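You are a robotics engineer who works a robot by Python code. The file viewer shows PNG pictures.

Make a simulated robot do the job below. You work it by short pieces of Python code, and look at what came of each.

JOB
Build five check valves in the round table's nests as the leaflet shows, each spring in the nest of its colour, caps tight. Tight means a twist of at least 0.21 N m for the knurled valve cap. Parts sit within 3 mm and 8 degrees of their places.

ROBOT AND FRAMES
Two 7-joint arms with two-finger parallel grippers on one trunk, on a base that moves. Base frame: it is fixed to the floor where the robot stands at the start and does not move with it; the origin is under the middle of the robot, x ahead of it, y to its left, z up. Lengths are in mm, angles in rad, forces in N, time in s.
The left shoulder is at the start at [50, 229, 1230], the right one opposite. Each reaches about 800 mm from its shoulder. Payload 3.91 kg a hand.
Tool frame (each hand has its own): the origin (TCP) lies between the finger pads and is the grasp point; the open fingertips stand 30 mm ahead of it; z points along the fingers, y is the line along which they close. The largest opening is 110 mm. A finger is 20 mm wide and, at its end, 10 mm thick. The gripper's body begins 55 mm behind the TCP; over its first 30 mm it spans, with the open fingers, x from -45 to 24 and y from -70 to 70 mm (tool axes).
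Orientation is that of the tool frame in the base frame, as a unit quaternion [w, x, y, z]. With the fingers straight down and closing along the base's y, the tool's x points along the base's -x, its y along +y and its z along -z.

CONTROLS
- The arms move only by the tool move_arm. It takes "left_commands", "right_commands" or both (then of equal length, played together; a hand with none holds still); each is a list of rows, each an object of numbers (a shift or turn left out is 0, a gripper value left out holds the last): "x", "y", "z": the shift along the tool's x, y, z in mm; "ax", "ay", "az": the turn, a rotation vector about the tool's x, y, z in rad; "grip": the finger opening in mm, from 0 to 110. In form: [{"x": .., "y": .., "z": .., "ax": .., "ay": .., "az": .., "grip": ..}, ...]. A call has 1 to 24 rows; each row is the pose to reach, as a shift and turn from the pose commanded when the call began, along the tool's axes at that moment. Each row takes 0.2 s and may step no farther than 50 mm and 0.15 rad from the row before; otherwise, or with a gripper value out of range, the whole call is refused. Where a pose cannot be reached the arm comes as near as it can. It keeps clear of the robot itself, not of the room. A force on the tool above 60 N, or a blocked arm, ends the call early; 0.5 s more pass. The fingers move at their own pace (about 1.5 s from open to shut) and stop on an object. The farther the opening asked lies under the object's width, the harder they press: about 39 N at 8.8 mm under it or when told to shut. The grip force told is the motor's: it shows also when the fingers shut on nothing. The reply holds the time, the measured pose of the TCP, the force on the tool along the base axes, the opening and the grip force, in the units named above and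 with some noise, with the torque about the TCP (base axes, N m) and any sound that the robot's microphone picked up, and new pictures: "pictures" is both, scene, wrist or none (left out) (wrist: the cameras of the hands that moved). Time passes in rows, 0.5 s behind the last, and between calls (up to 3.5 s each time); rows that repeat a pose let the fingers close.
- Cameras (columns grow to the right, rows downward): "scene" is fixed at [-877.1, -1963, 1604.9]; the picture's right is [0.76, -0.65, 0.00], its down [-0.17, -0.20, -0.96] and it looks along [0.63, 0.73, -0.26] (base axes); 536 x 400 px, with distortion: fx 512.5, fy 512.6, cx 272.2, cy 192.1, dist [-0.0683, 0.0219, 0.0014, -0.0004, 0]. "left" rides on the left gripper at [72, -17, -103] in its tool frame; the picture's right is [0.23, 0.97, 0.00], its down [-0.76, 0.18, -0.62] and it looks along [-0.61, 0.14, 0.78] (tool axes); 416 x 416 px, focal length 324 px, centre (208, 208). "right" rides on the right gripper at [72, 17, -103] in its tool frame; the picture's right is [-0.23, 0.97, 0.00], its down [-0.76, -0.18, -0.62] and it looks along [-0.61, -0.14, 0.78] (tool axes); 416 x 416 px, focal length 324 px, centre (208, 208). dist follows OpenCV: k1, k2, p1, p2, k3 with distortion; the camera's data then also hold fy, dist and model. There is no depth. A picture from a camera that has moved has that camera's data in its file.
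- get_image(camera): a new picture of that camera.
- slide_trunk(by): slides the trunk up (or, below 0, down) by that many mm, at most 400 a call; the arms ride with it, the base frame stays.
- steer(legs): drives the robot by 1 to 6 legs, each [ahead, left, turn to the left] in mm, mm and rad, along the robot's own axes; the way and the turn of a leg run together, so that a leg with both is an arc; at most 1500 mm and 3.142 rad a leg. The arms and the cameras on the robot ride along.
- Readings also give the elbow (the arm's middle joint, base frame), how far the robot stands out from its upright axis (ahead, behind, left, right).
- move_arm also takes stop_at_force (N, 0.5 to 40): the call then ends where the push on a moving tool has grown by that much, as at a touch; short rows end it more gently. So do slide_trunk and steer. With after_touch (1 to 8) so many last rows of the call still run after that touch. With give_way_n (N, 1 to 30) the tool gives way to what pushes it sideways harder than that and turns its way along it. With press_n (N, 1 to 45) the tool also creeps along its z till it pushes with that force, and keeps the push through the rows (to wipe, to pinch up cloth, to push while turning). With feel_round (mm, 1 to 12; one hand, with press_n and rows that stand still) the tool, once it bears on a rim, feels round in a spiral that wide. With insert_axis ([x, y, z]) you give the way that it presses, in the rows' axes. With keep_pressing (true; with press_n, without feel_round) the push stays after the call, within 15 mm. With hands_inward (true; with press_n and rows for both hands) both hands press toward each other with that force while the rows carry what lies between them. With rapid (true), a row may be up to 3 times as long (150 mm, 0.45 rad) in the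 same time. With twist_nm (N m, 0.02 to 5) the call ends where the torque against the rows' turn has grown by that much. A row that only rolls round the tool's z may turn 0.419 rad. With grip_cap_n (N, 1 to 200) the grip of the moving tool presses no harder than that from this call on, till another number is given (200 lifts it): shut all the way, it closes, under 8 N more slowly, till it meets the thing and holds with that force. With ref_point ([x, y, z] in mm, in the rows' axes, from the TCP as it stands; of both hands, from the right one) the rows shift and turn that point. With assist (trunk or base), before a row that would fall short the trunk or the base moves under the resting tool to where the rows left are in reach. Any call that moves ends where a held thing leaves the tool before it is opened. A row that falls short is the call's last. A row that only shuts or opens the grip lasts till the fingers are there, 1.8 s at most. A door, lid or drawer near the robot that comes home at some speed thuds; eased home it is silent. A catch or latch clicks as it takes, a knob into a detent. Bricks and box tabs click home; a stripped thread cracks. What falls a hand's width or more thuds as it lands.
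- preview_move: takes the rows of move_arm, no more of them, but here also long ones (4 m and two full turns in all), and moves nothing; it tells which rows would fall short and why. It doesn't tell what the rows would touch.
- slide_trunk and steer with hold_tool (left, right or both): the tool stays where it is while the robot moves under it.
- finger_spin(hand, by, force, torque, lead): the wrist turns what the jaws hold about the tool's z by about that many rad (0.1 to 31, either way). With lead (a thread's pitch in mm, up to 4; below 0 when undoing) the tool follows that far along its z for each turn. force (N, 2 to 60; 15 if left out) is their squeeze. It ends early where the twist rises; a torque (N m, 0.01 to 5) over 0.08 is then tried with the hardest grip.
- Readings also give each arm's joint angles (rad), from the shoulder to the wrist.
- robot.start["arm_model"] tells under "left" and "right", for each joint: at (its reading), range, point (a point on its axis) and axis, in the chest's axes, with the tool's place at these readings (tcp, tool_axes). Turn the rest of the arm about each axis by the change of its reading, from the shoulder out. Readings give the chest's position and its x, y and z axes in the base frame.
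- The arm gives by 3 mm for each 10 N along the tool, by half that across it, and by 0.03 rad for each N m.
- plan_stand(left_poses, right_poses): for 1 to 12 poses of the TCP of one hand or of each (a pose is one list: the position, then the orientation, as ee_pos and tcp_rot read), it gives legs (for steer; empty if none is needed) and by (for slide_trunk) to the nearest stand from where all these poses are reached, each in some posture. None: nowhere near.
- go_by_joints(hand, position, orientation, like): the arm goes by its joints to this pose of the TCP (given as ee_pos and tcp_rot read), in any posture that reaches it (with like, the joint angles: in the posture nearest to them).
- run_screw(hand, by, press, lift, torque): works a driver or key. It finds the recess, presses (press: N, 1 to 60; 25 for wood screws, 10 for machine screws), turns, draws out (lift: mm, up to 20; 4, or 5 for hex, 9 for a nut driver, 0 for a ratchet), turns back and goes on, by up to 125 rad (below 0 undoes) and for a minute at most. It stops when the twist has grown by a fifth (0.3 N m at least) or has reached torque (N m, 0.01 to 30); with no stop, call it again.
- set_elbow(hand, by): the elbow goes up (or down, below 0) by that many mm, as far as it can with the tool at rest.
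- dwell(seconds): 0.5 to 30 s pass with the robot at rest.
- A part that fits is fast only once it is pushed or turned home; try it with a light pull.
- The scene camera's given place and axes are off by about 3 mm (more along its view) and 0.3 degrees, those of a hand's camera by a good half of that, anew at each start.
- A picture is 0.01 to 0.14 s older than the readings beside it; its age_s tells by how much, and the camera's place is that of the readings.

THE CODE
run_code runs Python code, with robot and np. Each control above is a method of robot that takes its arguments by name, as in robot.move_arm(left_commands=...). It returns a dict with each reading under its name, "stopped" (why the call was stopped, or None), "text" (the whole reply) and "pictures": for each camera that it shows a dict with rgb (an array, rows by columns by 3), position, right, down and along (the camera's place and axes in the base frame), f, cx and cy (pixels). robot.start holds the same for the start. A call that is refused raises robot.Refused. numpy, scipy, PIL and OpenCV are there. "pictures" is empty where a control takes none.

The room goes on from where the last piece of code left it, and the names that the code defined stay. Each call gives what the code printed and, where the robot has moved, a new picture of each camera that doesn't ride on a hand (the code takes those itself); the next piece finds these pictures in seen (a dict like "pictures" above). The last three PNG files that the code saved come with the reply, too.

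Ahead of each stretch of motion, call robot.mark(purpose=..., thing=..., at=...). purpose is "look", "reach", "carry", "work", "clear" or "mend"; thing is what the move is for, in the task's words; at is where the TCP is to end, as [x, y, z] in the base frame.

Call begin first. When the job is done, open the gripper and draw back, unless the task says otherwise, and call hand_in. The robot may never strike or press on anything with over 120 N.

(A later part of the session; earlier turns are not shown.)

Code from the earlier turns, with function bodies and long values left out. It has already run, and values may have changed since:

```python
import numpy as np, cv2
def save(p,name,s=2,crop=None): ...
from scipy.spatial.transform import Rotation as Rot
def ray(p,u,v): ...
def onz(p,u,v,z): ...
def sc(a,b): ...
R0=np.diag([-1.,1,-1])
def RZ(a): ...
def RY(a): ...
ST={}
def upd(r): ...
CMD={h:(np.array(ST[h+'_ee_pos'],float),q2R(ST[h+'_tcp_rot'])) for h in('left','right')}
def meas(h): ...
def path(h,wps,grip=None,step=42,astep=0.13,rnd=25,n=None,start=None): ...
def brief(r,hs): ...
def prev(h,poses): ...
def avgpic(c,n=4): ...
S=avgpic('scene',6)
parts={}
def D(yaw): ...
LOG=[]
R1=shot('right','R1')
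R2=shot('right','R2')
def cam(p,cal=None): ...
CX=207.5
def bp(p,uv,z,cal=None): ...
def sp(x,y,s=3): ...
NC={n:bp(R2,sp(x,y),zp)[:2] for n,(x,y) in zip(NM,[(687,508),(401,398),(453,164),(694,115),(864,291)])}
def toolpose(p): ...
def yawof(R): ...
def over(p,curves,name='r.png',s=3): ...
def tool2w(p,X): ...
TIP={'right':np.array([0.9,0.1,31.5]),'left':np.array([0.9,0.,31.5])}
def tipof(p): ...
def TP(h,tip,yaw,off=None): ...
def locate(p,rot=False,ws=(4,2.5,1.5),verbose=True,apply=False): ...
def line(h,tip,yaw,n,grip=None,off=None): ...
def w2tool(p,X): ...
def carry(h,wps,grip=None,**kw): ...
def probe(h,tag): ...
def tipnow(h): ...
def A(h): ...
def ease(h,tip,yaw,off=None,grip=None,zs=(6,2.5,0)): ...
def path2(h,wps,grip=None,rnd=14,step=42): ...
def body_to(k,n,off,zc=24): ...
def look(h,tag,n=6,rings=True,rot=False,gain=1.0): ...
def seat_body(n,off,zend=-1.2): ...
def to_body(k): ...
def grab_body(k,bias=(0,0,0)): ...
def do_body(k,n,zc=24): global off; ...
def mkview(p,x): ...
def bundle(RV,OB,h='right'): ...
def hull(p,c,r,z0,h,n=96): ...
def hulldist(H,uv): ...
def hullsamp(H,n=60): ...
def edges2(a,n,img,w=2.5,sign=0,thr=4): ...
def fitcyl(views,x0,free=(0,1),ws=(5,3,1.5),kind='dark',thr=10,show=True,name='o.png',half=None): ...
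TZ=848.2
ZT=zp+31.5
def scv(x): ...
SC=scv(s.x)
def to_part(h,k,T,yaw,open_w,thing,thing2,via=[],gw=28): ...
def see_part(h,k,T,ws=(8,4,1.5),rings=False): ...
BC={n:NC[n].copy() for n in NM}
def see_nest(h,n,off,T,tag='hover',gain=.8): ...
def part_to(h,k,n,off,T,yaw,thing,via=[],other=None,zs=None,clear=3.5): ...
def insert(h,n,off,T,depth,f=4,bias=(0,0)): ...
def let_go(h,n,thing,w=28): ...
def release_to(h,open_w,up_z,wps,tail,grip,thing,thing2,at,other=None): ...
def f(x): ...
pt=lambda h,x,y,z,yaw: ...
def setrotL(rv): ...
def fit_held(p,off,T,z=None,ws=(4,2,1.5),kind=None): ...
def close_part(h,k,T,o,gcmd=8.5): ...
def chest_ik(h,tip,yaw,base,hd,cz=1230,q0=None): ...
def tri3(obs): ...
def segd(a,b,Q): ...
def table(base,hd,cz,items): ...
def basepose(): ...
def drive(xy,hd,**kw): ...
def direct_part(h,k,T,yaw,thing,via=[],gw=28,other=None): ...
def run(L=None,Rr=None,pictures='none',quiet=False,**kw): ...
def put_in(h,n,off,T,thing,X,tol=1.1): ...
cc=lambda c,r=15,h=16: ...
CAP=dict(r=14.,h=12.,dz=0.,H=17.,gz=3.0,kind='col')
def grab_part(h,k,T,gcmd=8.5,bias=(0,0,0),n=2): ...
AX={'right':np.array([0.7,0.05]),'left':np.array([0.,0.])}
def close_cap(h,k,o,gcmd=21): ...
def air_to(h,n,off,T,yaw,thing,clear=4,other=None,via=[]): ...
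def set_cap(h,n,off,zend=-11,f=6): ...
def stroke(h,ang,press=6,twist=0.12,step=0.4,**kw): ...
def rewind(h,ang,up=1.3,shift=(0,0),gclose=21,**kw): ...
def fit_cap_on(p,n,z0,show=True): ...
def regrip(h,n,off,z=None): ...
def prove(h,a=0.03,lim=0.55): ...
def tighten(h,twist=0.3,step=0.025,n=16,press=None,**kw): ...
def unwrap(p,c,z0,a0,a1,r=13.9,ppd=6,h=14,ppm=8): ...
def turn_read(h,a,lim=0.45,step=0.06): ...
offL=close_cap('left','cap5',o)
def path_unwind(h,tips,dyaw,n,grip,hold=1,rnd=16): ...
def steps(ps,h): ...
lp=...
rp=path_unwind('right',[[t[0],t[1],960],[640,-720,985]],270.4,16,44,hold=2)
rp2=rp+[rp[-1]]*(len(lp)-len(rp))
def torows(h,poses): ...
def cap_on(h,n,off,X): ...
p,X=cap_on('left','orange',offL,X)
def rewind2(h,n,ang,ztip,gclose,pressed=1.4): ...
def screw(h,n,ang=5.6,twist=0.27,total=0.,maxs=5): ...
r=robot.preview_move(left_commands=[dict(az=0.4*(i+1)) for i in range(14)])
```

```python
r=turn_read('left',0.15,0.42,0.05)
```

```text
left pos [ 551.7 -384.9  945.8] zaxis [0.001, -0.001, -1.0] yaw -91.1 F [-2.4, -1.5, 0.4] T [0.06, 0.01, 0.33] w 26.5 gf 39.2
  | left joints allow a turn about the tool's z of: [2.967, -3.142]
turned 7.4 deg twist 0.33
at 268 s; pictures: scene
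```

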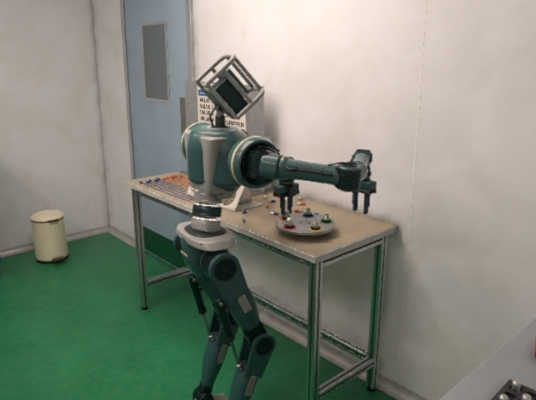

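```python
robot.mark(purpose='clear',thing='knurled valve cap',at=[502,-101,1032])
r=upd(robot.move_arm(left_commands=[dict(grip=44)],pictures='none'));brief(r,['left'])
p=look('left','orangedone');CMD['left']=toolpose(p);zc=fit_cap_on(p,'orange',ZT-10.3)
items=[('right','cap3',parts['cap3'],852,25),('right','cap2',parts['cap2'],852,30),('right','cap1',parts['cap1'],852,45),('right','cap1',parts['cap1'],852,70),('right','yellow',NC['yellow'],912,20),('right','green',NC['green'],912,20),('right','blue',NC['blue'],912,40),('left','park',(339,259),1000,-53)]
table((262,-167),30,1225,items);table((255,-140),30,1225,items);table((255,-140),35,1225,items)
save(avgpic('scene',6),'s.png',7,(170,70,330,230))
```

```text
left pos [ 551.9 -384.8  945.9] zaxis [0.004, -0.004, -1.0] yaw -91.6 F [-0.5, -0.1, -0.2] T [-0.03, -0.03, 0.04] w 44.5 gf 0.0
  | left joints allow a turn about the tool's z of: [2.967, -3.142]
orangedone shift [0.15, 1.28, 0.18] rot mrad [-0.0, 0.0, -0.0] rms 0.14 [('red', 24), ('orange', 47), ('blue', 50)]
orangedone tip [551.24, -383.74, 913.75] yaw -91.56 tilt mrad [7.0, -2.2] true-cmd [-0.68, 1.23, -0.26] camdata-cmd [-2.0, -0.2, -1.0] read-cmd [0.2, 0.1, 0.1]
cap bottom - rim -9.49 med 0.20
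stand (262, -167) 30 1225
  r cap3    rel [ 580. -265.] err 0/0 reach 553 q [1.36, 0.56, -1.71, 1.01, -1.59, 1.26, -2.59] elbow [ 724. -334. 1164.] leaflet 220
  r cap2    rel [ 543. -202.] err 0/0 reach 518 q [1.37, 0.56, -1.75, 1.25, -1.65, 1.25, -2.42] elbow [ 725. -333. 1168.] leaflet 168
  r cap1    rel [553. -82.] err 0/0 reach 546 q [1.37, 0.24, -1.74, 1.06, -1.64, 1.28, -2.56] elbow [ 706. -238. 1159.] leaflet 92
  r cap1    rel [553. -82.] err 1/0 reach 545 q [1.41, 0.23, -1.83, 1.07, -1.57, 1.24, -2.98] elbow [ 707. -236. 1170.] leaflet 92
  r yellow  rel [  59. -486.] err 1/0 reach 272 q [0.19, 2.36, -1.6, 2.35, -1.58, 0.17, -2.98] elbow [ 502. -562. 1427.] leaflet 390
  r green   rel [ 165. -506.] err 0/0 reach 314 q [1.3, 2.17, -1.78, 2.19, -1.71, 1.13, -2.93] elbow [ 420. -649. 1264.] leaflet 390
  r blue    rel [ 217. -411.] err 0/0 reach 264 q [1.31, 1.92, -1.76, 2.38, -1.84, 1.21, -2.82] elbow [ 494. -641. 1244.] leaflet 361
  l park    rel [280. 330.] err 0/0 reach 251 q [1.54, 1.59, -1.56, 2.43, 1.55, -1.56, -0.61] elbow [  47.  332. 1225.] leaflet 324
stand (255, -140) 30 1225
  r cap3    rel [ 572. -292.] err 0/0 reach 549 q [1.36, 0.62, -1.71, 1.04, -1.59, 1.25, -2.62] elbow [ 718. -328. 1166.] leaflet 217
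  r cap2    rel [ 536. -229.] err 0/0 reach 510 q [1.38, 0.63, -1.76, 1.3, -1.65, 1.24, -2.44] elbow [ 718. -329. 1171.] leaflet 166
  r cap1    rel [ 545. -109.] err 0/0 reach 533 q [1.37, 0.33, -1.75, 1.15, -1.65, 1.27, -2.55] elbow [ 708. -238. 1162.] leaflet 93
  r cap1    rel [ 545. -109.] err 0/0 reach 533 q [1.42, 0.32, -1.83, 1.16, -1.58, 1.23, -2.98] elbow [ 709. -234. 1173.] leaflet 93
  r yellow  rel [  51. -513.] err 0/0 reach 299 q [-0.13, 2.35, -1.52, 2.25, -2.39, -0.13, -2.11] elbow [ 553. -502. 1427.] leaflet 374
  r green   rel [ 158. -533.] err 4/1 reach 331 q [0.89, 2.15, -1.58, 2.13, -1.57, 0.88, -2.98] elbow [ 444. -607. 1322.] leaflet 374
  r blue    rel [ 209. -438.] err 0/0 reach 279 q [1.3, 1.98, -1.76, 2.33, -1.8, 1.18, -2.94] elbow [ 469. -618. 1250.] leaflet 361
  l park    rel [272. 304.] err 0/0 reach 234 q [1.54, 1.53, -1.56, 2.49, 1.55, -1.56, -0.49] elbow [  59.  368. 1224.] leaflet 324
stand (255, -140) 35 1225
  r cap3    rel [ 545. -340.] err 0/0 reach 531 q [1.36, 0.78, -1.73, 1.17, -1.59, 1.23, -2.56] elbow [ 731. -336. 1173.] leaflet 222
  r cap2    rel [ 514. -275.] err 0/0 reach 491 q [1.38, 0.77, -1.77, 1.41, -1.66, 1.22, -2.39] elbow [ 732. -333. 1176.] leaflet 169
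  r cap1    rel [ 534. -156.] err 0/0 reach 513 q [1.38, 0.47, -1.76, 1.28, -1.66, 1.26, -2.48] elbow [ 727. -241. 1167.] leaflet 101
  r cap1    rel [ 534. -156.] err 0/0 reach 513 q [1.38, 0.47, -1.77, 1.28, -1.65, 1.25, -2.92] elbow [ 727. -240. 1168.] leaflet 101
  r yellow  rel [   6. -516.] err 0/0 reach 304 q [0.01, 2.34, -1.73, 2.23, -2.39, -0.15, -2.17] elbow [ 558. -496. 1426.] leaflet 356
  r green   rel [ 111. -544.] err 8/2 reach 325 q [0.85, 2.26, -1.67, 2.15, -1.57, 0.78, -2.98] elbow [ 459. -584. 1343.] leaflet 356
  r blue    rel [ 170. -454.] err 0/0 reach 272 q [1.25, 2.13, -1.78, 2.35, -1.79, 1.12, -2.98] elbow [ 467. -604. 1268.] leaflet 356
  l park    rel [298. 279.] err 0/0 reach 253 q [1.55, 1.37, -1.57, 2.42, 1.55, -1.56, -0.49] elbow [  59.  368. 1223.] leaflet 324
at 268 s; pictures: scene, l.png, s.png
```

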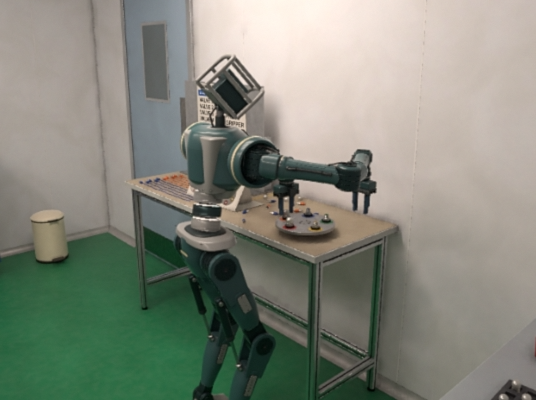

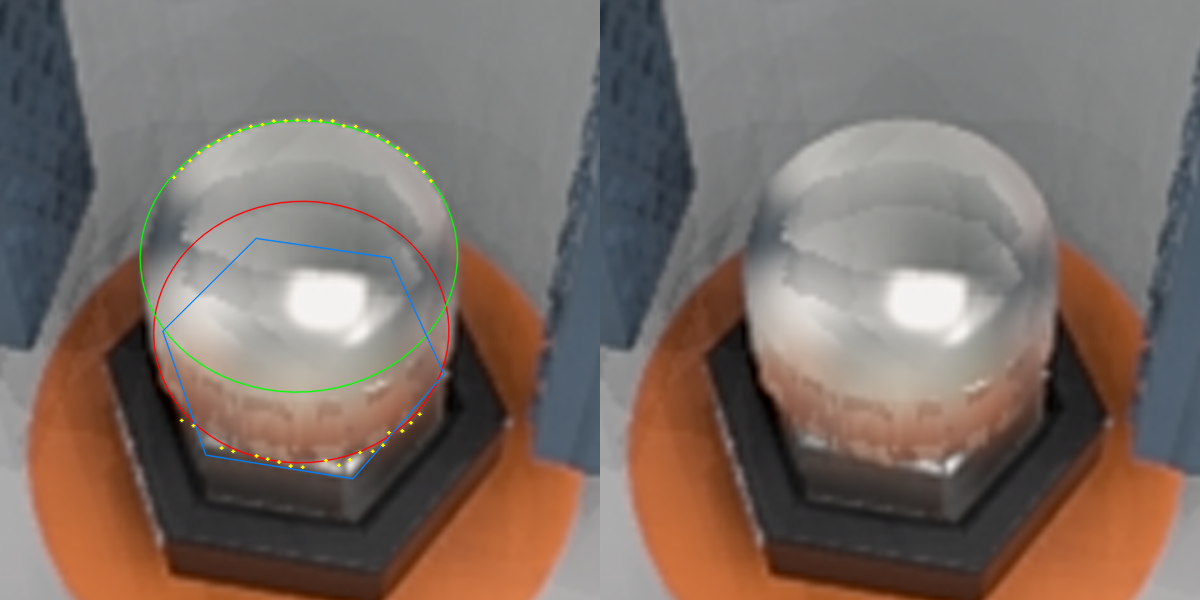

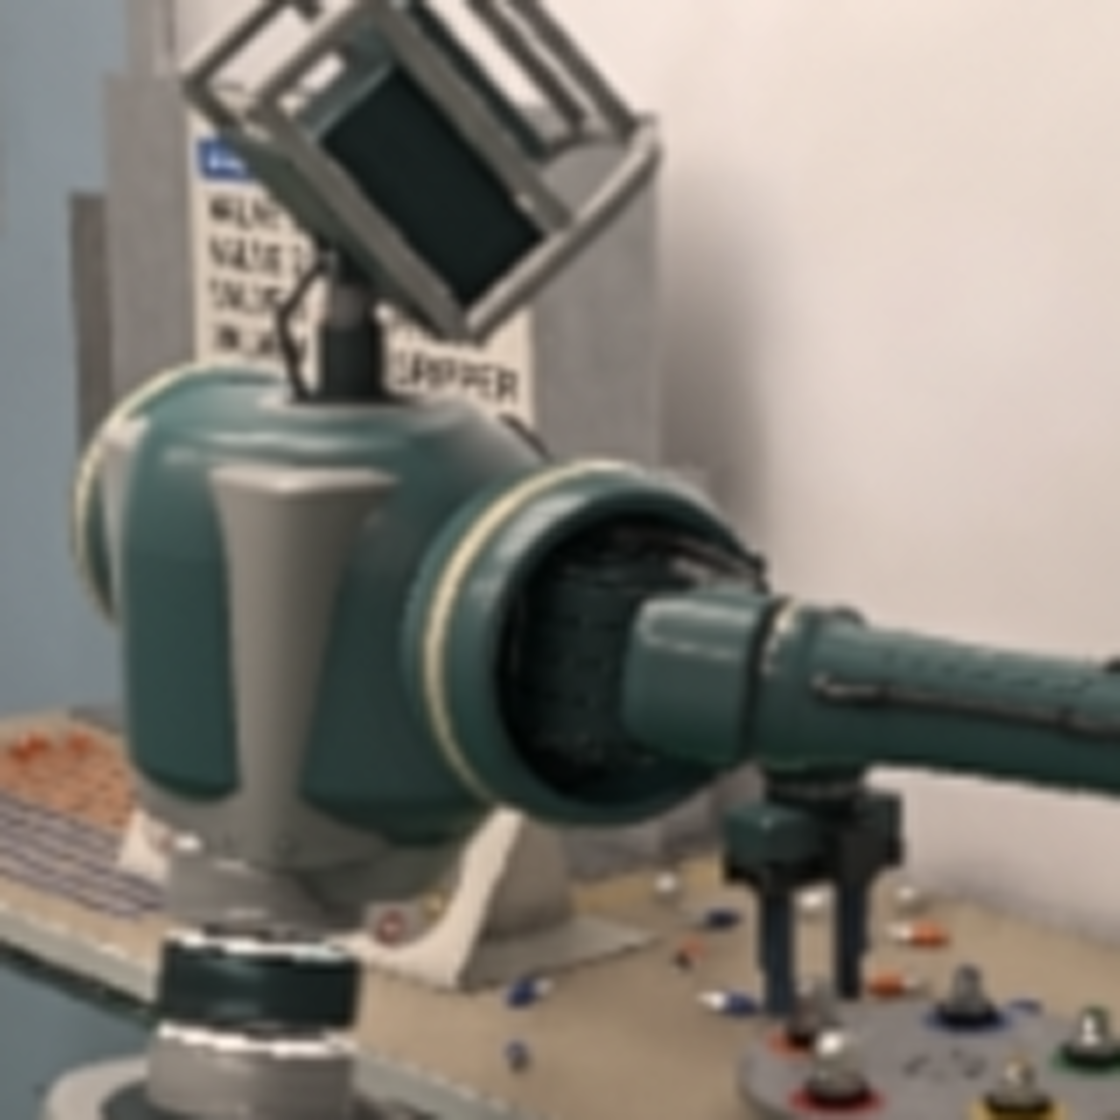

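```python
items=[('right','cap3',parts['cap3'],852,20),('right','cap2',parts['cap2'],852,30),('right','cap1',parts['cap1'],852,55),('right','yellow',NC['yellow'],912,-10),('right','green',NC['green'],912,-10),('right','blue',NC['blue'],912,10),('right','yellow',NC['yellow'],960,-10),('right','blue',NC['blue'],960,10)]
table((272,-135),20,1225,items);table((268,-125),18,1225,items)
def onx(p,u,v,x):
    o,d=ray(p,u,v);return o+d*(x-o[0])/d[0]
for nm,a,b in[('lever root',480,438),('lever tip',516,441),('panel edge low',535,478),('panel edge top',535,65),('support rear foot',487,520),('base plate corner',537,537)]:
    print(nm,[onx(SC,*sc(a,b)[1:],x).round() for x in(760,800,830)],onz(SC,*sc(a,b)[1:],TZ).round())
save(S,'s.png',10,(225,140,305,215))
```

```text
stand (272, -135) 20 1225
  r cap3    rel [ 597. -187.] err 0/0 reach 570 q [1.35, 0.35, -1.71, 0.87, -1.59, 1.28, -2.6] elbow [ 700. -316. 1158.] leaflet 208
  r cap2    rel [ 550. -131.] err 0/0 reach 532 q [1.37, 0.38, -1.75, 1.16, -1.65, 1.27, -2.51] elbow [ 702. -324. 1163.] leaflet 163
  r cap1    rel [538. -11.] err 0/0 reach 557 q [1.36, 0.07, -1.75, 0.98, -1.64, 1.29, -2.81] elbow [ 683. -232. 1156.] leaflet 82
  r yellow  rel [ 122. -495.] err 0/0 reach 292 q [1.25, 2.31, -1.82, 2.28, -1.73, 1.06, -2.64] elbow [ 304. -624. 1282.] leaflet 398
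  r green   rel [ 230. -496.] err 0/0 reach 336 q [1.37, 1.96, -1.76, 2.11, -1.7, 1.21, -2.45] elbow [ 406. -643. 1241.] leaflet 398
  r blue    rel [ 264. -394.] err 0/0 reach 286 q [1.38, 1.73, -1.77, 2.3, -1.81, 1.27, -2.37] elbow [ 474. -634. 1227.] leaflet 361
  r yellow  rel [ 122. -495.] err 0/0 reach 280 q [1.37, 2.4, -1.69, 2.32, -1.64, 1.29, -2.7] elbow [ 274. -615. 1265.] leaflet 398
  r blue    rel [ 264. -394.] err 0/0 reach 275 q [1.48, 1.78, -1.67, 2.34, -1.69, 1.42, -2.4] elbow [ 460. -637. 1227.] leaflet 367
stand (268, -125) 18 1225
  r cap3    rel [ 604. -177.] err 0/0 reach 578 q [1.35, 0.3, -1.7, 0.8, -1.59, 1.29, -2.66] elbow [ 689. -305. 1157.] leaflet 201
  r cap2    rel [ 554. -123.] err 0/0 reach 539 q [1.37, 0.34, -1.74, 1.12, -1.64, 1.27, -2.55] elbow [ 690. -318. 1162.] leaflet 159
  r cap1    rel [539.  -3.] err 0/0 reach 561 q [1.36, 0.04, -1.75, 0.95, -1.64, 1.29, -2.85] elbow [ 672. -228. 1155.] leaflet 77
  r yellow  rel [ 140. -501.] err 0/0 reach 302 q [1.28, 2.25, -1.81, 2.24, -1.72, 1.09, -2.65] elbow [ 299. -621. 1273.] leaflet 401
  r green   rel [ 248. -499.] err 0/0 reach 348 q [1.39, 1.9, -1.76, 2.06, -1.69, 1.22, -2.48] elbow [ 401. -637. 1236.] leaflet 401
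  r blue    rel [ 279. -395.] err 0/0 reach 298 q [1.4, 1.69, -1.77, 2.25, -1.79, 1.27, -2.41] elbow [ 465. -628. 1224.] leaflet 361
  r yellow  rel [ 140. -501.] err 0/0 reach 291 q [1.39, 2.34, -1.68, 2.28, -1.63, 1.31, -2.71] elbow [ 272. -614. 1259.] leaflet 401
  r blue    rel [ 279. -395.] err 0/0 reach 287 q [1.49, 1.73, -1.67, 2.3, -1.68, 1.43, -2.43] elbow [ 452. -631. 1226.] leaflet 367
lever root [array([760., 138., 933.]), array([800., 190., 917.]), array([830., 228., 905.])] [968. 406. 848.]
lever tip [array([760.,  62., 944.]), array([800., 111., 928.]), array([830., 148., 916.])] [998. 356. 848.]
panel edge low [array([760.,  23., 902.]), array([800.,  71., 885.]), array([830., 108., 872.])] [885. 175. 848.]
panel edge top [array([ 760.,   19., 1431.]), array([ 800.,   68., 1427.]), array([ 830.,  104., 1424.])] [6308. 6738.  848.]
support rear foot [array([760., 125., 822.]), array([800., 176., 803.]), array([830., 214., 789.])] [705.  55. 848.]
base plate corner [array([760.,  19., 823.]), array([800.,  68., 803.]), array([830., 104., 789.])] [706. -46. 848.]
at 268 s; pictures: s.png
```

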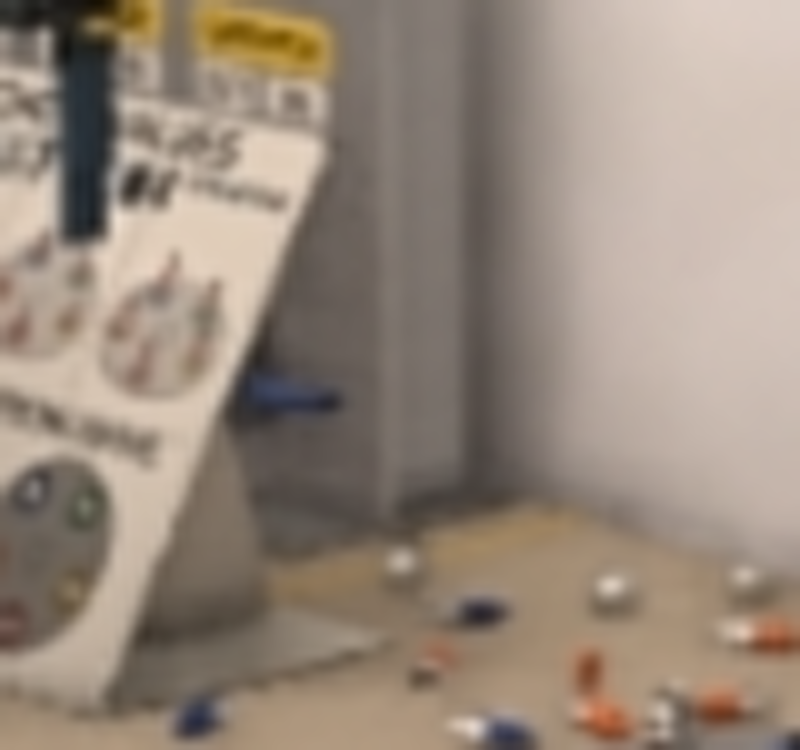

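```python
for q in(R1,R2): print(q['tag'],q['position'])
print('floor line',bp(R1,sp(703,413),-1.8),bp(R1,sp(1247,277),-1.8),bp(R2,sp(1133,294),-1.8),bp(R2,sp(1247,260),-1.8))
def onxh(p,uv,x):
    o,M=cam(p);d=M@np.r_[(uv-CX)/p['f'],1];return o+d*(x-o[0])/d[0]
print('skirting top',[onxh(R1,sp(690,375),x) for x in(960,980,1000)])
print('scene floor',onz(SC,380,388,-1.8),onz(SC,420,411,-1.8))
save(S,'s.png',6,(330,200,470,400))
```

```text
R1 [ 370.8 -611.  1301.2]
R2 [ 381.7 -428.5 1213.2]
floor line [ 924.9 -847.7   -1.8] [  949.4 -1739.9    -1.8] [  935.8 -1304.2    -1.8] [  949.9 -1499.6    -1.8]
skirting top [array([ 960. , -835.4,   54.3]), array([ 980., -843.,   12.]), array([1000. , -850.6,  -30.4])]
scene floor [ 927.4 -672.5   -1.8] [ 931.2 -902.7   -1.8]
at 268 s; pictures: s.png
```

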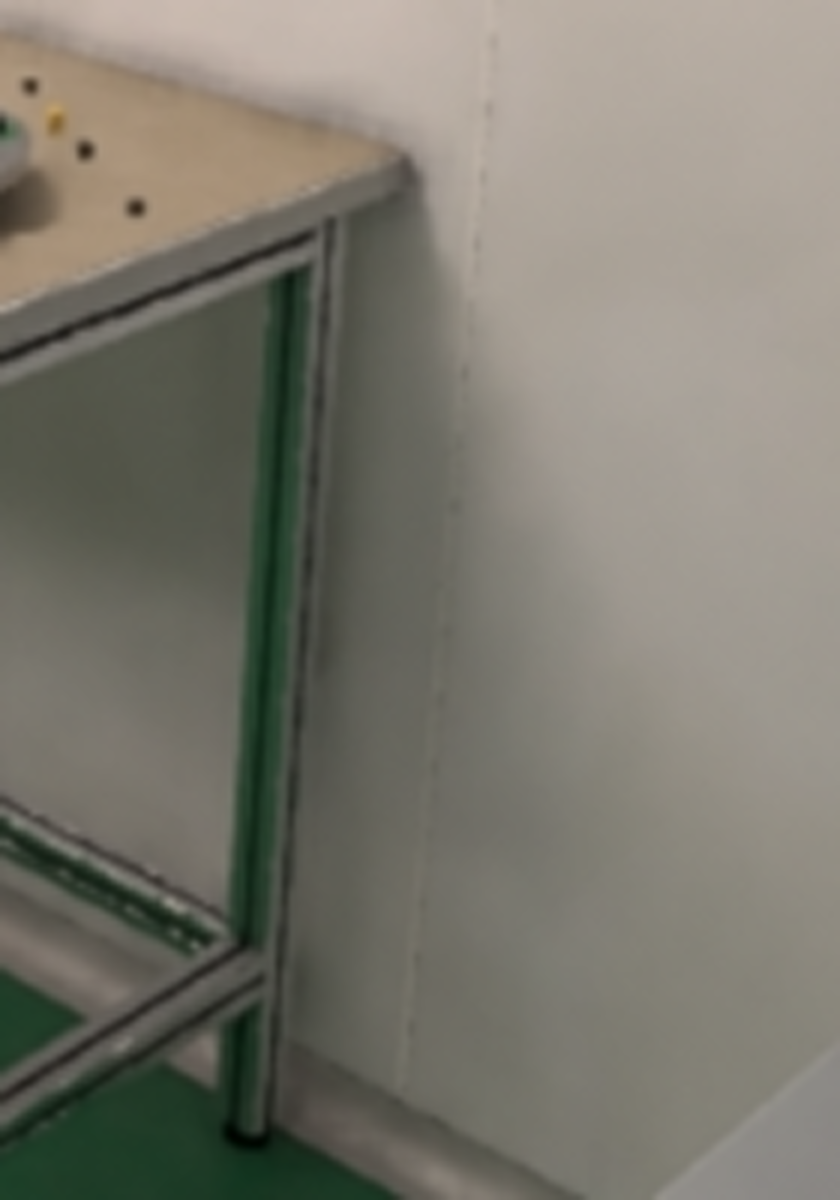

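```python
qa={q['tag']:q for q in LOG}['Astand']
def rayh(p,uv):
    o,M=cam(p);d=M@np.r_[(uv-CX)/p['f'],1];return o,d/np.linalg.norm(d)
Rs=[rayh(qa,sp(1043,0)),rayh(qa,sp(975,152)),rayh(R1,sp(614,60)),ray(SC,330+490.5/6-.5,200+40.5/6-.5),ray(SC,330+454.5/6-.5,200+505.5/6-.5),ray(SC,330+404.5/6-.5,200+1070.5/6-.5)]
Am=np.array([[-d[1],d[0]]/np.hypot(d[0],d[1]) for o,d in Rs]);b=np.array([a@o[:2] for a,(o,d) in zip(Am,Rs)])
w=np.array([1,1,.5,.3,.3,.3]);x=np.linalg.lstsq(Am*w[:,None],b*w,rcond=None)[0];print(x,Am@x-b)
print('wall x at y=-106:',x[0]-(-106-x[1])*0.0255,' table edge there',951.3-(232)*0.0255)
```

```text
[ 971.8 -736.8] [ 0.2 -0.3  0.8 -0.1  0.3 -1.3]
wall x at y=-106: 955.7454589706398  table edge there 945.3839999999999
at 268 s; pictures: none, as the robot has not moved
```

```python
t=tipnow('left')
lp=path('left',[TP('left',[t[0],t[1],960],-91),TP('left',[525,-200,990],-85),TP('left',[505,-95,1000],-80)],rnd=20);prev('left',lp)
robot.mark(purpose='clear',thing='knurled valve cap',at=[505,-95,1032])
r=run(L=lp);assert not r['bad']
robot.mark(purpose='reach',thing='knurled valve cap',at=[835,-201,1017])
r=drive((272,-135),20);print(r['text'])
p=look('right','Cstand',rings=False,gain=0);over(p,[c for k in('cap1','cap2','cap3') for c in cc(parts[k],14,13)])
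```

```text
every row is in reach
left pos [ 510.9  -95.2 1031.5] zaxis [-0.005, -0.009, -1.0] yaw -80.3 F [0.6, -0.8, 0.2] T [0.02, 0.0, 0.02] w 44.5 gf 0.1
  | left joints allow a turn about the tool's z of: [2.443, -3.316]
base [ 265.2 -189.5] 14.51 [267.0, -188.9, 0.251] stopped in leg 1: the robot was blocked (the scanner: something stands in the base's way); the commanded pose is now the measured one
left [457.5 206.7 999.4] -58.0 [-0.8 -3. ] [-1.9 -3.5] 44.5
right [ 815.4 -320.1  984.7] 22.5 [-0.8  4.1] [-1.2  5.9] 43.7
t: 277.2
left_ee_pos: [457.8, 206.5, 1030.7]
left_tcp_rot: [0.0, 0.485, 0.875, -0.002]
left_ft_force: [0.2, -0.1, 0.2]
left_wrist_torque: [0.02, 0.01, -0.01]
left_grip_width: 44.5
left_gripper_force: 0.0
left_joint angles: [1.227, 1.59, -1.274, 2.396, 1.543, -1.532, -0.457]
left_elbow: [192.2, 346.8, 1231.9]
right_ee_pos: [816.0, -320.0, 1016.5]
right_tcp_rot: [0.0, -0.196, 0.981, 0.003]
right_ft_force: [-0.2, 0.6, 0.7]
right_wrist_torque: [0.0, -0.05, 0.01]
right_grip_width: 43.7
right_gripper_force: 0.0
right_joint angles: [1.414, 0.86, -1.424, 1.6, -1.67, 1.595, -2.548]
right_elbow: [634.5, -556.7, 1203.9]
trunk travel left (down, up): [-451.0, 52.0]
robot x, y, heading: [267.0, -188.9, 0.251]
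stands out: [550.0, 295.0, 602.0, 517.0]
chest position: [265.2, -189.5, 1230.7]
chest axes: [[0.9681, 0.2505, 0.0], [-0.2505, 0.9681, 0.0], [0.0, 0.0, 1.0]]
stops so far: 1
stopped in leg 1: the robot was blocked (the scanner: something stands in the base's way); the commanded pose is now the measured one
Cstand tip [815.36, -319.98, 984.76] yaw 22.41 tilt mrad [-0.8, 4.1] true-cmd [0.02, 0.02, 0.01] camdata-cmd [0.1, 0.1, 0.0] read-cmd [-0.1, -0.1, -0.0]
at 277 s; pictures: scene, r.png
```

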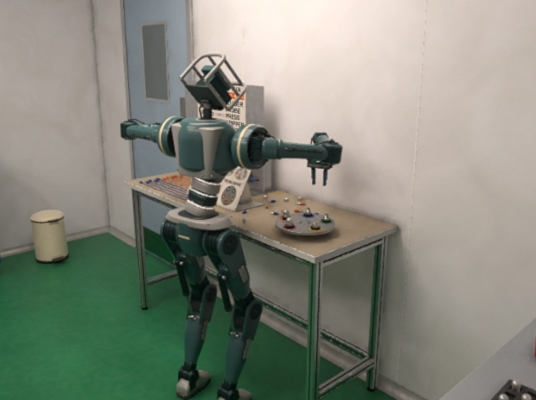

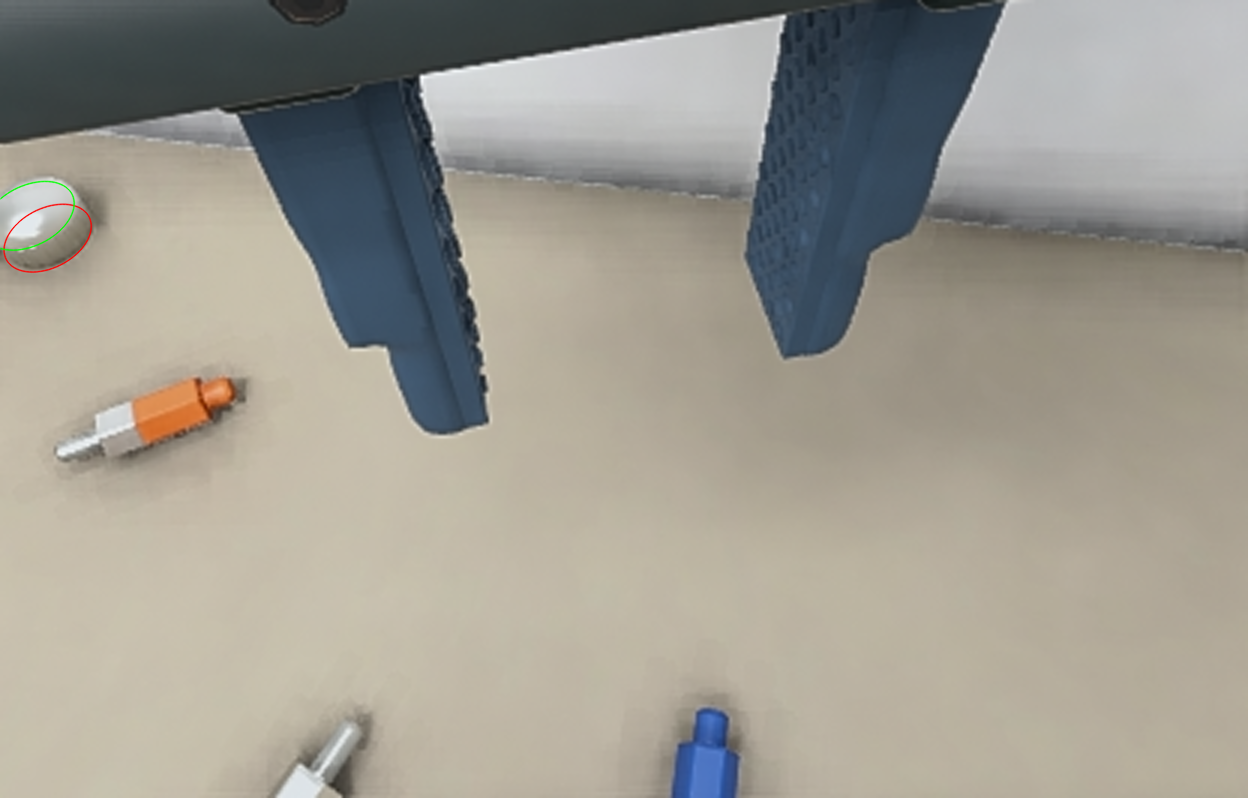

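```python
x,_=fitcyl([p],[*parts['cap3'],CAP['r'],TZ,CAP['h']],kind='col',thr=6,show=False);parts['cap3']=x[:2]
print('table back edge',bp(p,sp(100,135),TZ),bp(p,sp(1247,251),TZ))
b,h0=basepose()
items=[('right','cap2',parts['cap2'],852,25),('right','yellow',NC['yellow'],912,-5),('right','green',NC['green'],912,0),('right','yellow',NC['yellow'],950,-5)]
table(b,np.degrees(h0),1230,items)
def TILT(yaw,a): return RZ(yaw)@RY(-a)@R0
def TPR(h,tip,R,off=None): return (np.array(tip,float)-R@(TIP[h] if off is None else off),R)
c2=parts['cap2'];c3=parts['cap3']
prev('right',[(*TP('right',[*c2,900],25),None),(*TP('right',[*c2,851],25),None),(*TP('right',[*c2,945],25),None),(*TP('right',[*NC['yellow'],950],-5),None),(*TP('right',[*NC['yellow'],912],-5),None)])
prev('right',[(*TPR('right',[*c3,900],TILT(1.5,10)),None),(*TPR('right',[*c3,852],TILT(1.5,10)),None)])
```

```text
cyl [897.6, -106.71, 13.91, 848.2, 13.54] med 0.09 [42]
table back edge [ 942.1 -101.6  848.2] [ 953.7 -506.4  848.2]
stand [ 265.2 -189.5] 14.507339821323907 1230
  r cap2    rel [580. -27.] err 0/0 reach 589 q [1.33, -0.02, -1.72, 0.67, -1.61, 1.3, -2.61] elbow [ 654. -297. 1154.] leaflet 147
  r yellow  rel [ 189. -430.] err 0/0 reach 264 q [1.29, 2.04, -1.8, 2.38, -1.84, 1.15, -2.42] elbow [ 327. -705. 1260.] leaflet 463
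  r green   rel [ 297. -421.] err 0/0 reach 328 q [1.41, 1.67, -1.77, 2.14, -1.76, 1.26, -2.39] elbow [ 437. -702. 1228.] leaflet 463
  r yellow  rel [ 189. -430.] err 0/0 reach 252 q [1.37, 2.1, -1.7, 2.42, -1.74, 1.29, -2.47] elbow [ 306. -701. 1255.] leaflet 463
every row is in reach
every row is in reach
at 277 s; pictures: scene
```

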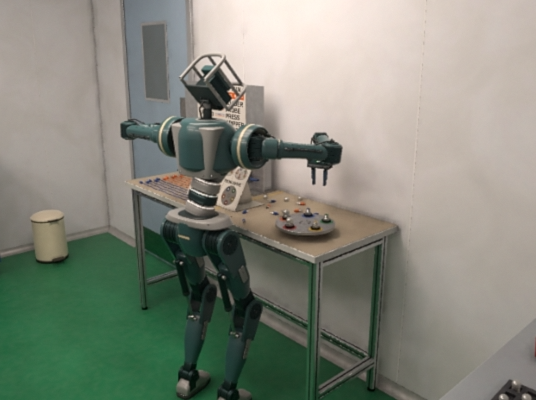

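```python
def see_cap(h,k,ws=(10,5,2.5,1.5)):
    p=look(h,k+'hover',rings=False,gain=.7)
    x,_=fitcyl([p],[*parts[k],CAP['r'],TZ,CAP['h']],kind='col',ws=ws,thr=6,show=False);parts[k]=x[:2]
    over(p,cc(x[:2],CAP['r'],CAP['h']),name=h[0]+'.png');return p
CMD['right']=(CMD['right'][0],Rot.from_rotvec([0.003,0,0]).as_matrix()@CMD['right'][1])
c=parts['cap2'];zh=TZ+26
robot.mark(purpose='reach',thing='knurled valve cap',at=[*c,TZ+34])
r=run(Rr=path('right',[TP('right',[c[0]-2,c[1]-25,930],22),TP('right',[*c,zh+30],22),TP('right',[*c,zh+9],22)],grip=44)+ease('right',[*c,zh],22,zs=(4,0),grip=44))
p=see_cap('right','cap2');print(ST['right_elbow'],ST['right_joint angles'])
```

```text
right pos [834.5 -70.7 907.6] zaxis [-0.002, 0.002, -1.0] yaw 21.9 F [0.3, 0.2, 0.6] T [-0.01, 0.0, 0.01] w 43.7 gf 0.1
  | right joints allow a turn about the tool's z of: [5.585, -0.349]
  | stops so far: 1
cap2hover tip [834.45, -70.26, 874.57] yaw 21.83 tilt mrad [-2.7, 1.8] true-cmd [1.22, 0.23, 0.36] camdata-cmd [2.5, 0.7, -0.1] read-cmd [0.4, -0.4, 1.6]
cyl [830.58, -76.21, 13.91, 848.2, 13.54] med 0.20 [57]
[658.2, -306.4, 1148.4] [1.304, 0.005, -1.518, 0.726, -1.784, 1.405, -2.541]
at 280 s; pictures: scene, r.png
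```

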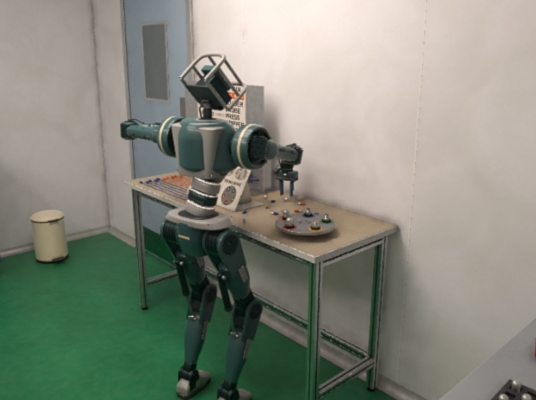

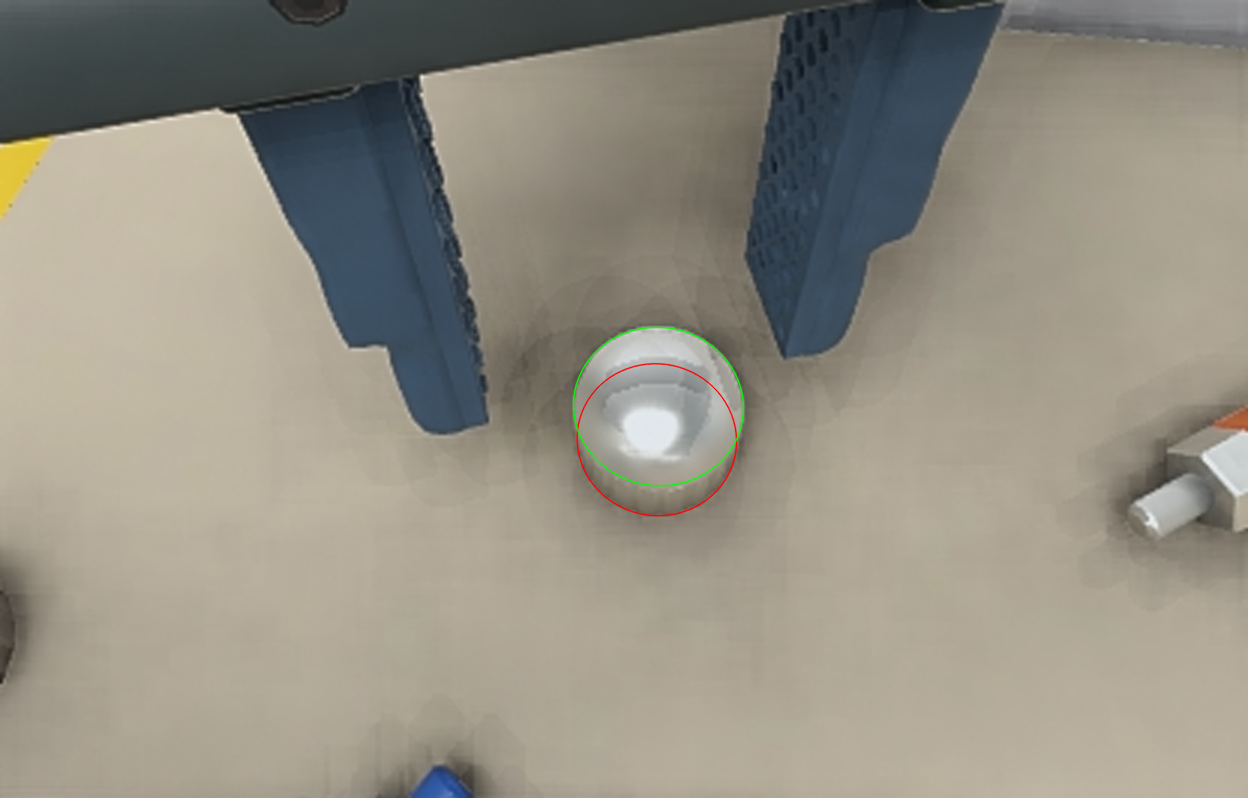

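```python
print('cap1 edge',bp(p,sp(15,630),TZ),bp(p,sp(2,680),TZ))
p,o=grab_part('right','cap2',CAP,n=3)
assert 1<o[2]-TIP['right'][2]<5.5
offR=close_cap('right','cap2',o)
BC['yellow']=NC['yellow']+[0,-0.15]
p,X=part_to('right','cap2','yellow',offR,CAP,12,'knurled valve cap',clear=4.5,zs=950);print(ST['right_elbow'],ST['right_joint angles'])
r=robot.preview_move(right_commands=[dict(az=0.4*(i+1),z=10) for i in range(14)]);print(r['text'])
```

```text
cap1 edge [784.4  18.1 848.2] [777.5  16.3 848.2]
cap2low tip [830.77, -77.49, 851.8] yaw 21.78 tilt mrad [-1.6, 1.8] true-cmd [0.24, -1.34, 0.6] camdata-cmd [0.8, -2.4, 1.1] read-cmd [-0.5, -0.9, 0.4]
cyl [831.32, -77.23, 13.91, 848.2, 13.54] med 0.27 [55]
before closing [0.19, 0.08, 35.4] stick-out 3.6 moved [0.74, -1.02]
right pos [831.1 -76.4 883.2] zaxis [-0.002, 0.002, -1.0] yaw 21.9 F [0.1, 0.7, -1.0] T [-0.01, 0.02, -0.02] w 26.7 gf 22.9
  | right joints allow a turn about the tool's z of: [5.585, -0.349]
  | stops so far: 1
cap2grip tip [831.13, -77.31, 851.75] yaw 21.80 tilt mrad [-1.6, 1.9] true-cmd [0.09, -0.68, 0.25] camdata-cmd [0.6, -1.5, 0.6] read-cmd [-0.8, 0.0, -0.1]
held [0.5, 0.05, 35.35] res 0.33 0.33 29
yellowhover shift [0.19, 0.75, -0.62] rot mrad [0.0, -0.0, -0.0] rms 0.13 [('red', 24), ('blue', 9), ('green', 18), ('yellow', 54)]
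yellowhover tip [555.97, -557.64, 927.6] yaw 12.16 tilt mrad [-1.4, 4.7] true-cmd [0.37, 1.09, -2.15] camdata-cmd [0.4, 0.2, -2.2] read-cmd [0.1, 1.0, -2.2]
body in nest at [0.18, -0.17] 18
bottom - rim centre [0.32, 1.26, 2.35]
[327.3, -701.2, 1281.5] [1.175, 2.061, -1.665, 2.4, -1.778, 1.134, -2.726]
every row is in reach
at 287 s; pictures: scene, r2.png, r0.png, r.png
```

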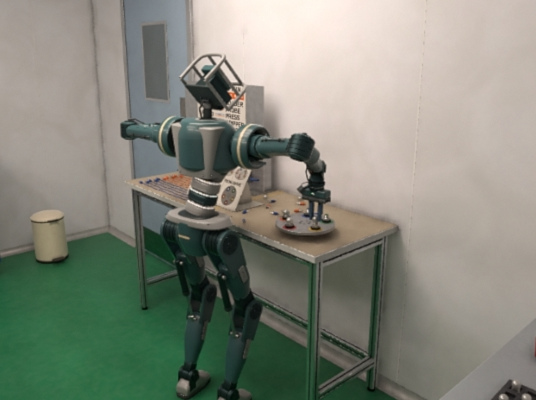

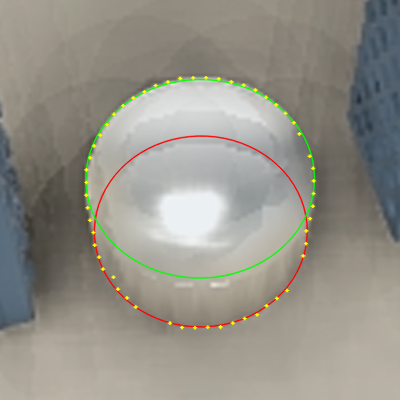

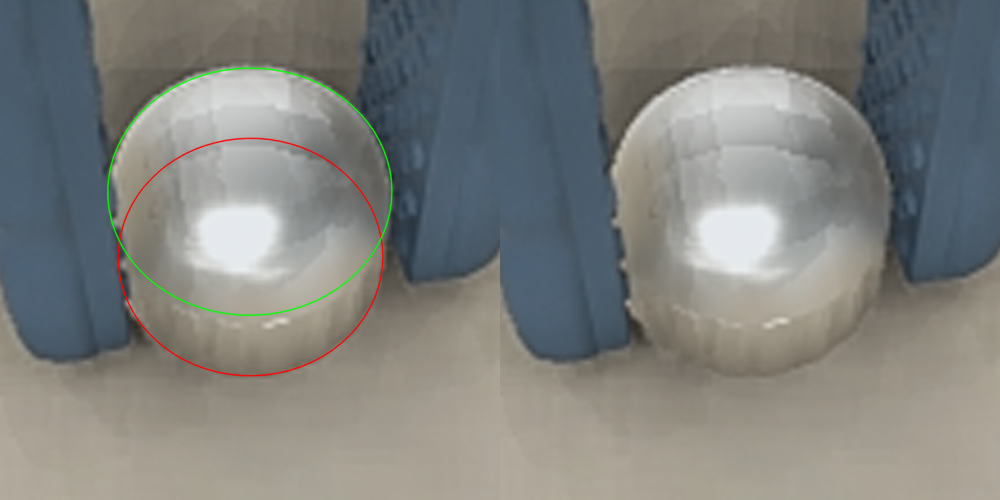

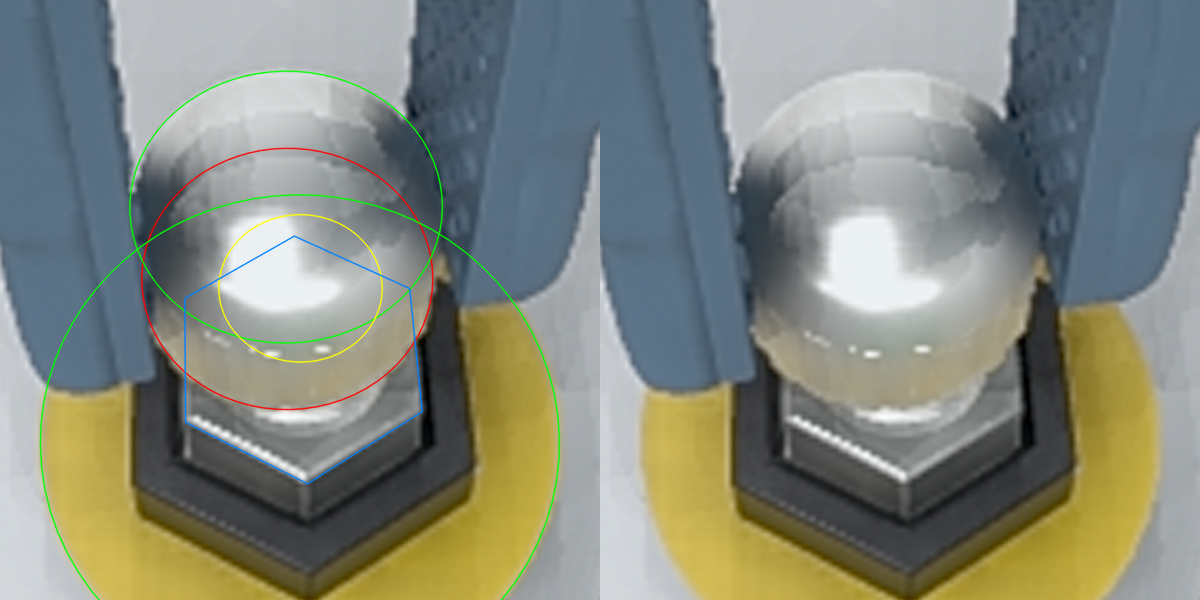

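```python
p,X=cap_on('right','yellow',offR,X)
assert X[2]<ZT-5
tot=screw('right','yellow',ang=5.5);print(ST['right_joint angles'])
```

```text
right pos [ 556.  -558.9  951.7] zaxis [0.002, 0.004, -1.0] yaw 12.2 F [0.5, -0.5, 6.1] T [-0.04, 0.02, -0.02] w 26.7 gf 23.0
  | right joints allow a turn about the tool's z of: [5.76, -0.349]
  | stops so far: 1
yellowset shift [0.18, -0.35, 0.74] rot mrad [-0.0, -0.0, 0.0] rms 0.14 [('red', 23), ('green', 13), ('yellow', 49)]
yellowset tip [555.47, -558.79, 919.86] yaw 12.14 tilt mrad [-0.3, 2.6] true-cmd [-0.16, 0.01, 1.62] camdata-cmd [-0.5, 0.9, 1.0] read-cmd [-0.4, -0.1, 1.7]
body in nest at [0.05, -0.17] 18
bottom - rim centre [-0.17, 0.09, -5.38]
right pos [ 555.9 -558.9  950.5] zaxis [-0.001, -0.003, -1.0] yaw 56.6 F [0.1, 0.3, 4.6] T [0.04, -0.02, 0.02] w 26.7 gf 22.9
  | right joints allow a turn about the tool's z of: [0.175, -5.76]
  | stops so far: 1
rolled 5.51 dz -1.2
== total 5.51 rad [327.1, -705.5, 1267.6]
yellowturn shift [0.42, 0.67, -1.23] rot mrad [-0.0, -0.0, 0.0] rms 0.31 [('red', 47), ('green', 14), ('yellow', 26)]
yellowturn tip [555.52, -558.88, 917.66] yaw 56.50 tilt mrad [-1.1, -2.4] true-cmd [0.14, 0.73, -1.04] camdata-cmd [-0.6, 0.1, 0.4] read-cmd [0.0, 0.0, 0.0]
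right pos [ 556.1 -559.   950.9] zaxis [0.0, -0.002, -1.0] yaw 12.1 F [0.8, -0.8, 0.4] T [-0.02, -0.04, 0.0] w 27.3 gf 25.6
  | right joints allow a turn about the tool's z of: [5.76, -0.349]
  | stops so far: 1
right pos [ 556.  -558.8  949.2] zaxis [-0.002, -0.001, -1.0] yaw 57.0 F [1.1, 0.5, 3.3] T [0.0, 0.05, 0.03] w 27.3 gf 25.4
  | right joints allow a turn about the tool's z of: [0.175, -5.76]
  | stops so far: 1
rolled 5.49 dz -1.7
== total 11.01 rad [344.5, -702.0, 1295.2]
yellowturn shift [0.4, 0.37, 0.04] rot mrad [-0.0, -0.0, 0.0] rms 0.09 [('red', 47), ('green', 16), ('yellow', 28)]
yellowturn tip [555.99, -558.51, 917.37] yaw 56.94 tilt mrad [-1.9, -1.4] true-cmd [0.53, 0.98, -0.04] camdata-cmd [0.3, 1.4, -0.2] read-cmd [0.0, 0.0, 0.0]
right pos [ 556.  -558.3  947.8] zaxis [0.002, 0.004, -1.0] yaw 12.2 F [0.6, -0.2, 0.8] T [-0.01, -0.03, 0.0] w 26.6 gf 22.8
  | right joints allow a turn about the tool's z of: [5.585, -0.349]
  | stops so far: 1
right pos [ 556.1 -558.6  945.6] zaxis [-0.002, -0.001, -1.0] yaw 56.7 F [0.5, -1.3, 3.1] T [-0.01, 0.05, 0.0] w 26.6 gf 23.1
  | right joints allow a turn about the tool's z of: [0.175, -5.934]
  | stops so far: 1
rolled 5.48 dz -2.2
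== total 16.51 rad [357.7, -698.6, 1311.3]
yellowturn shift [-0.09, 0.55, -0.25] rot mrad [-0.0, -0.0, 0.0] rms 0.12 [('red', 46), ('green', 12), ('yellow', 34)]
yellowturn tip [555.71, -559.09, 913.95] yaw 56.61 tilt mrad [-1.7, -0.5] true-cmd [0.14, 0.17, 0.14] camdata-cmd [0.5, -0.8, 0.9] read-cmd [0.0, 0.0, 0.0]
right pos [ 556.  -557.7  948.8] zaxis [0.002, -0.002, -1.0] yaw 12.1 F [-0.1, -2.0, 0.4] T [-0.03, 0.01, 0.04] w 27.1 gf 38.8
  | right joints allow a turn about the tool's z of: [5.585, -0.349]
  | stops so far: 1
right pos [ 556.6 -558.4  946.8] zaxis [0.0, -0.004, -1.0] yaw -166.9 F [0.6, -0.9, 0.7] T [0.01, -0.02, 0.01] w 26.4 gf 38.8
STOPPED stopped in row 9 (right hand): the torque grew by the amount asked; the commanded pose is now the measured one
  | right joints allow a turn about the tool's z of: [2.443, -3.491]
  | stops so far: 1
  | stopped in row 9 (right hand): the torque grew by the amount asked; the commanded pose is now the measured one
rolled 3.11 dz -2.0
== total 19.64 rad [373.3, -691.2, 1336.7]
[0.63, 2.051, -1.328, 2.389, -1.773, 0.864, 0.494]
at 315 s; pictures: scene, r.png
```

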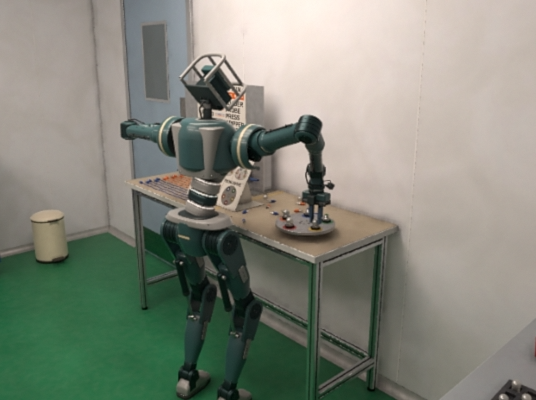

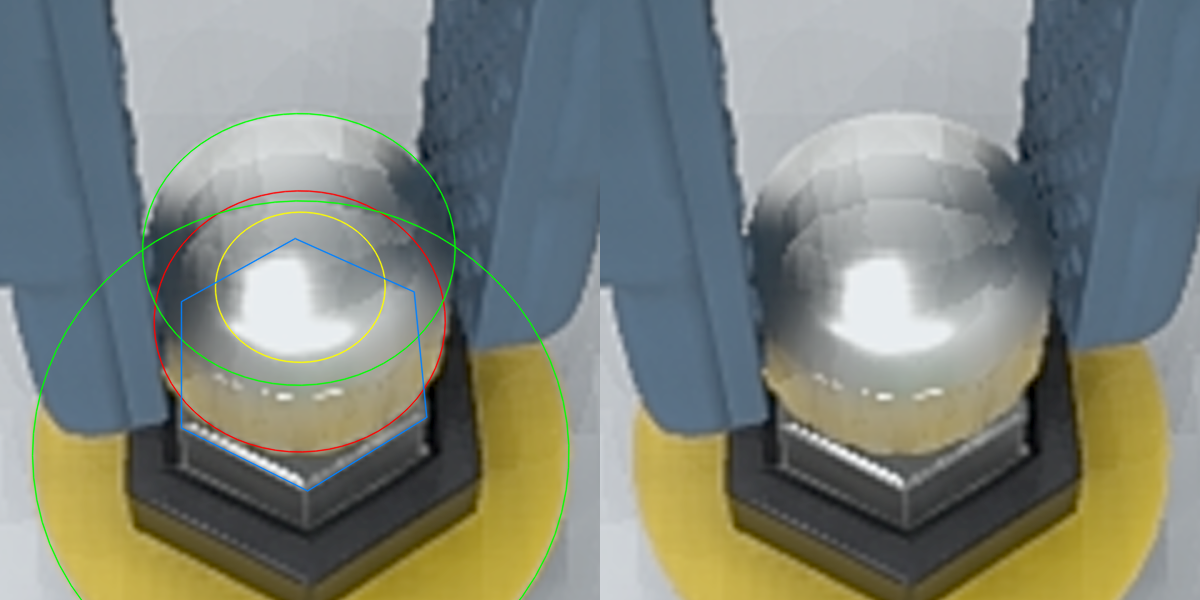

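```python
r=turn_read('right',0.15,0.42,0.05)
```

```text
right pos [ 556.7 -558.5  946.8] zaxis [0.0, -0.004, -1.0] yaw -173.7 F [-0.3, -0.6, -0.4] T [0.05, 0.0, -0.01] w 26.4 gf 38.9
STOPPED stopped in row 3 (right hand): the torque grew by the amount asked; the commanded pose is now the measured one
  | right joints allow a turn about the tool's z of: [2.443, -3.665]
  | stops so far: 1
  | stopped in row 3 (right hand): the torque grew by the amount asked; the commanded pose is now the measured one
turned 6.8 deg twist -0.01
at 316 s; pictures: scene
```

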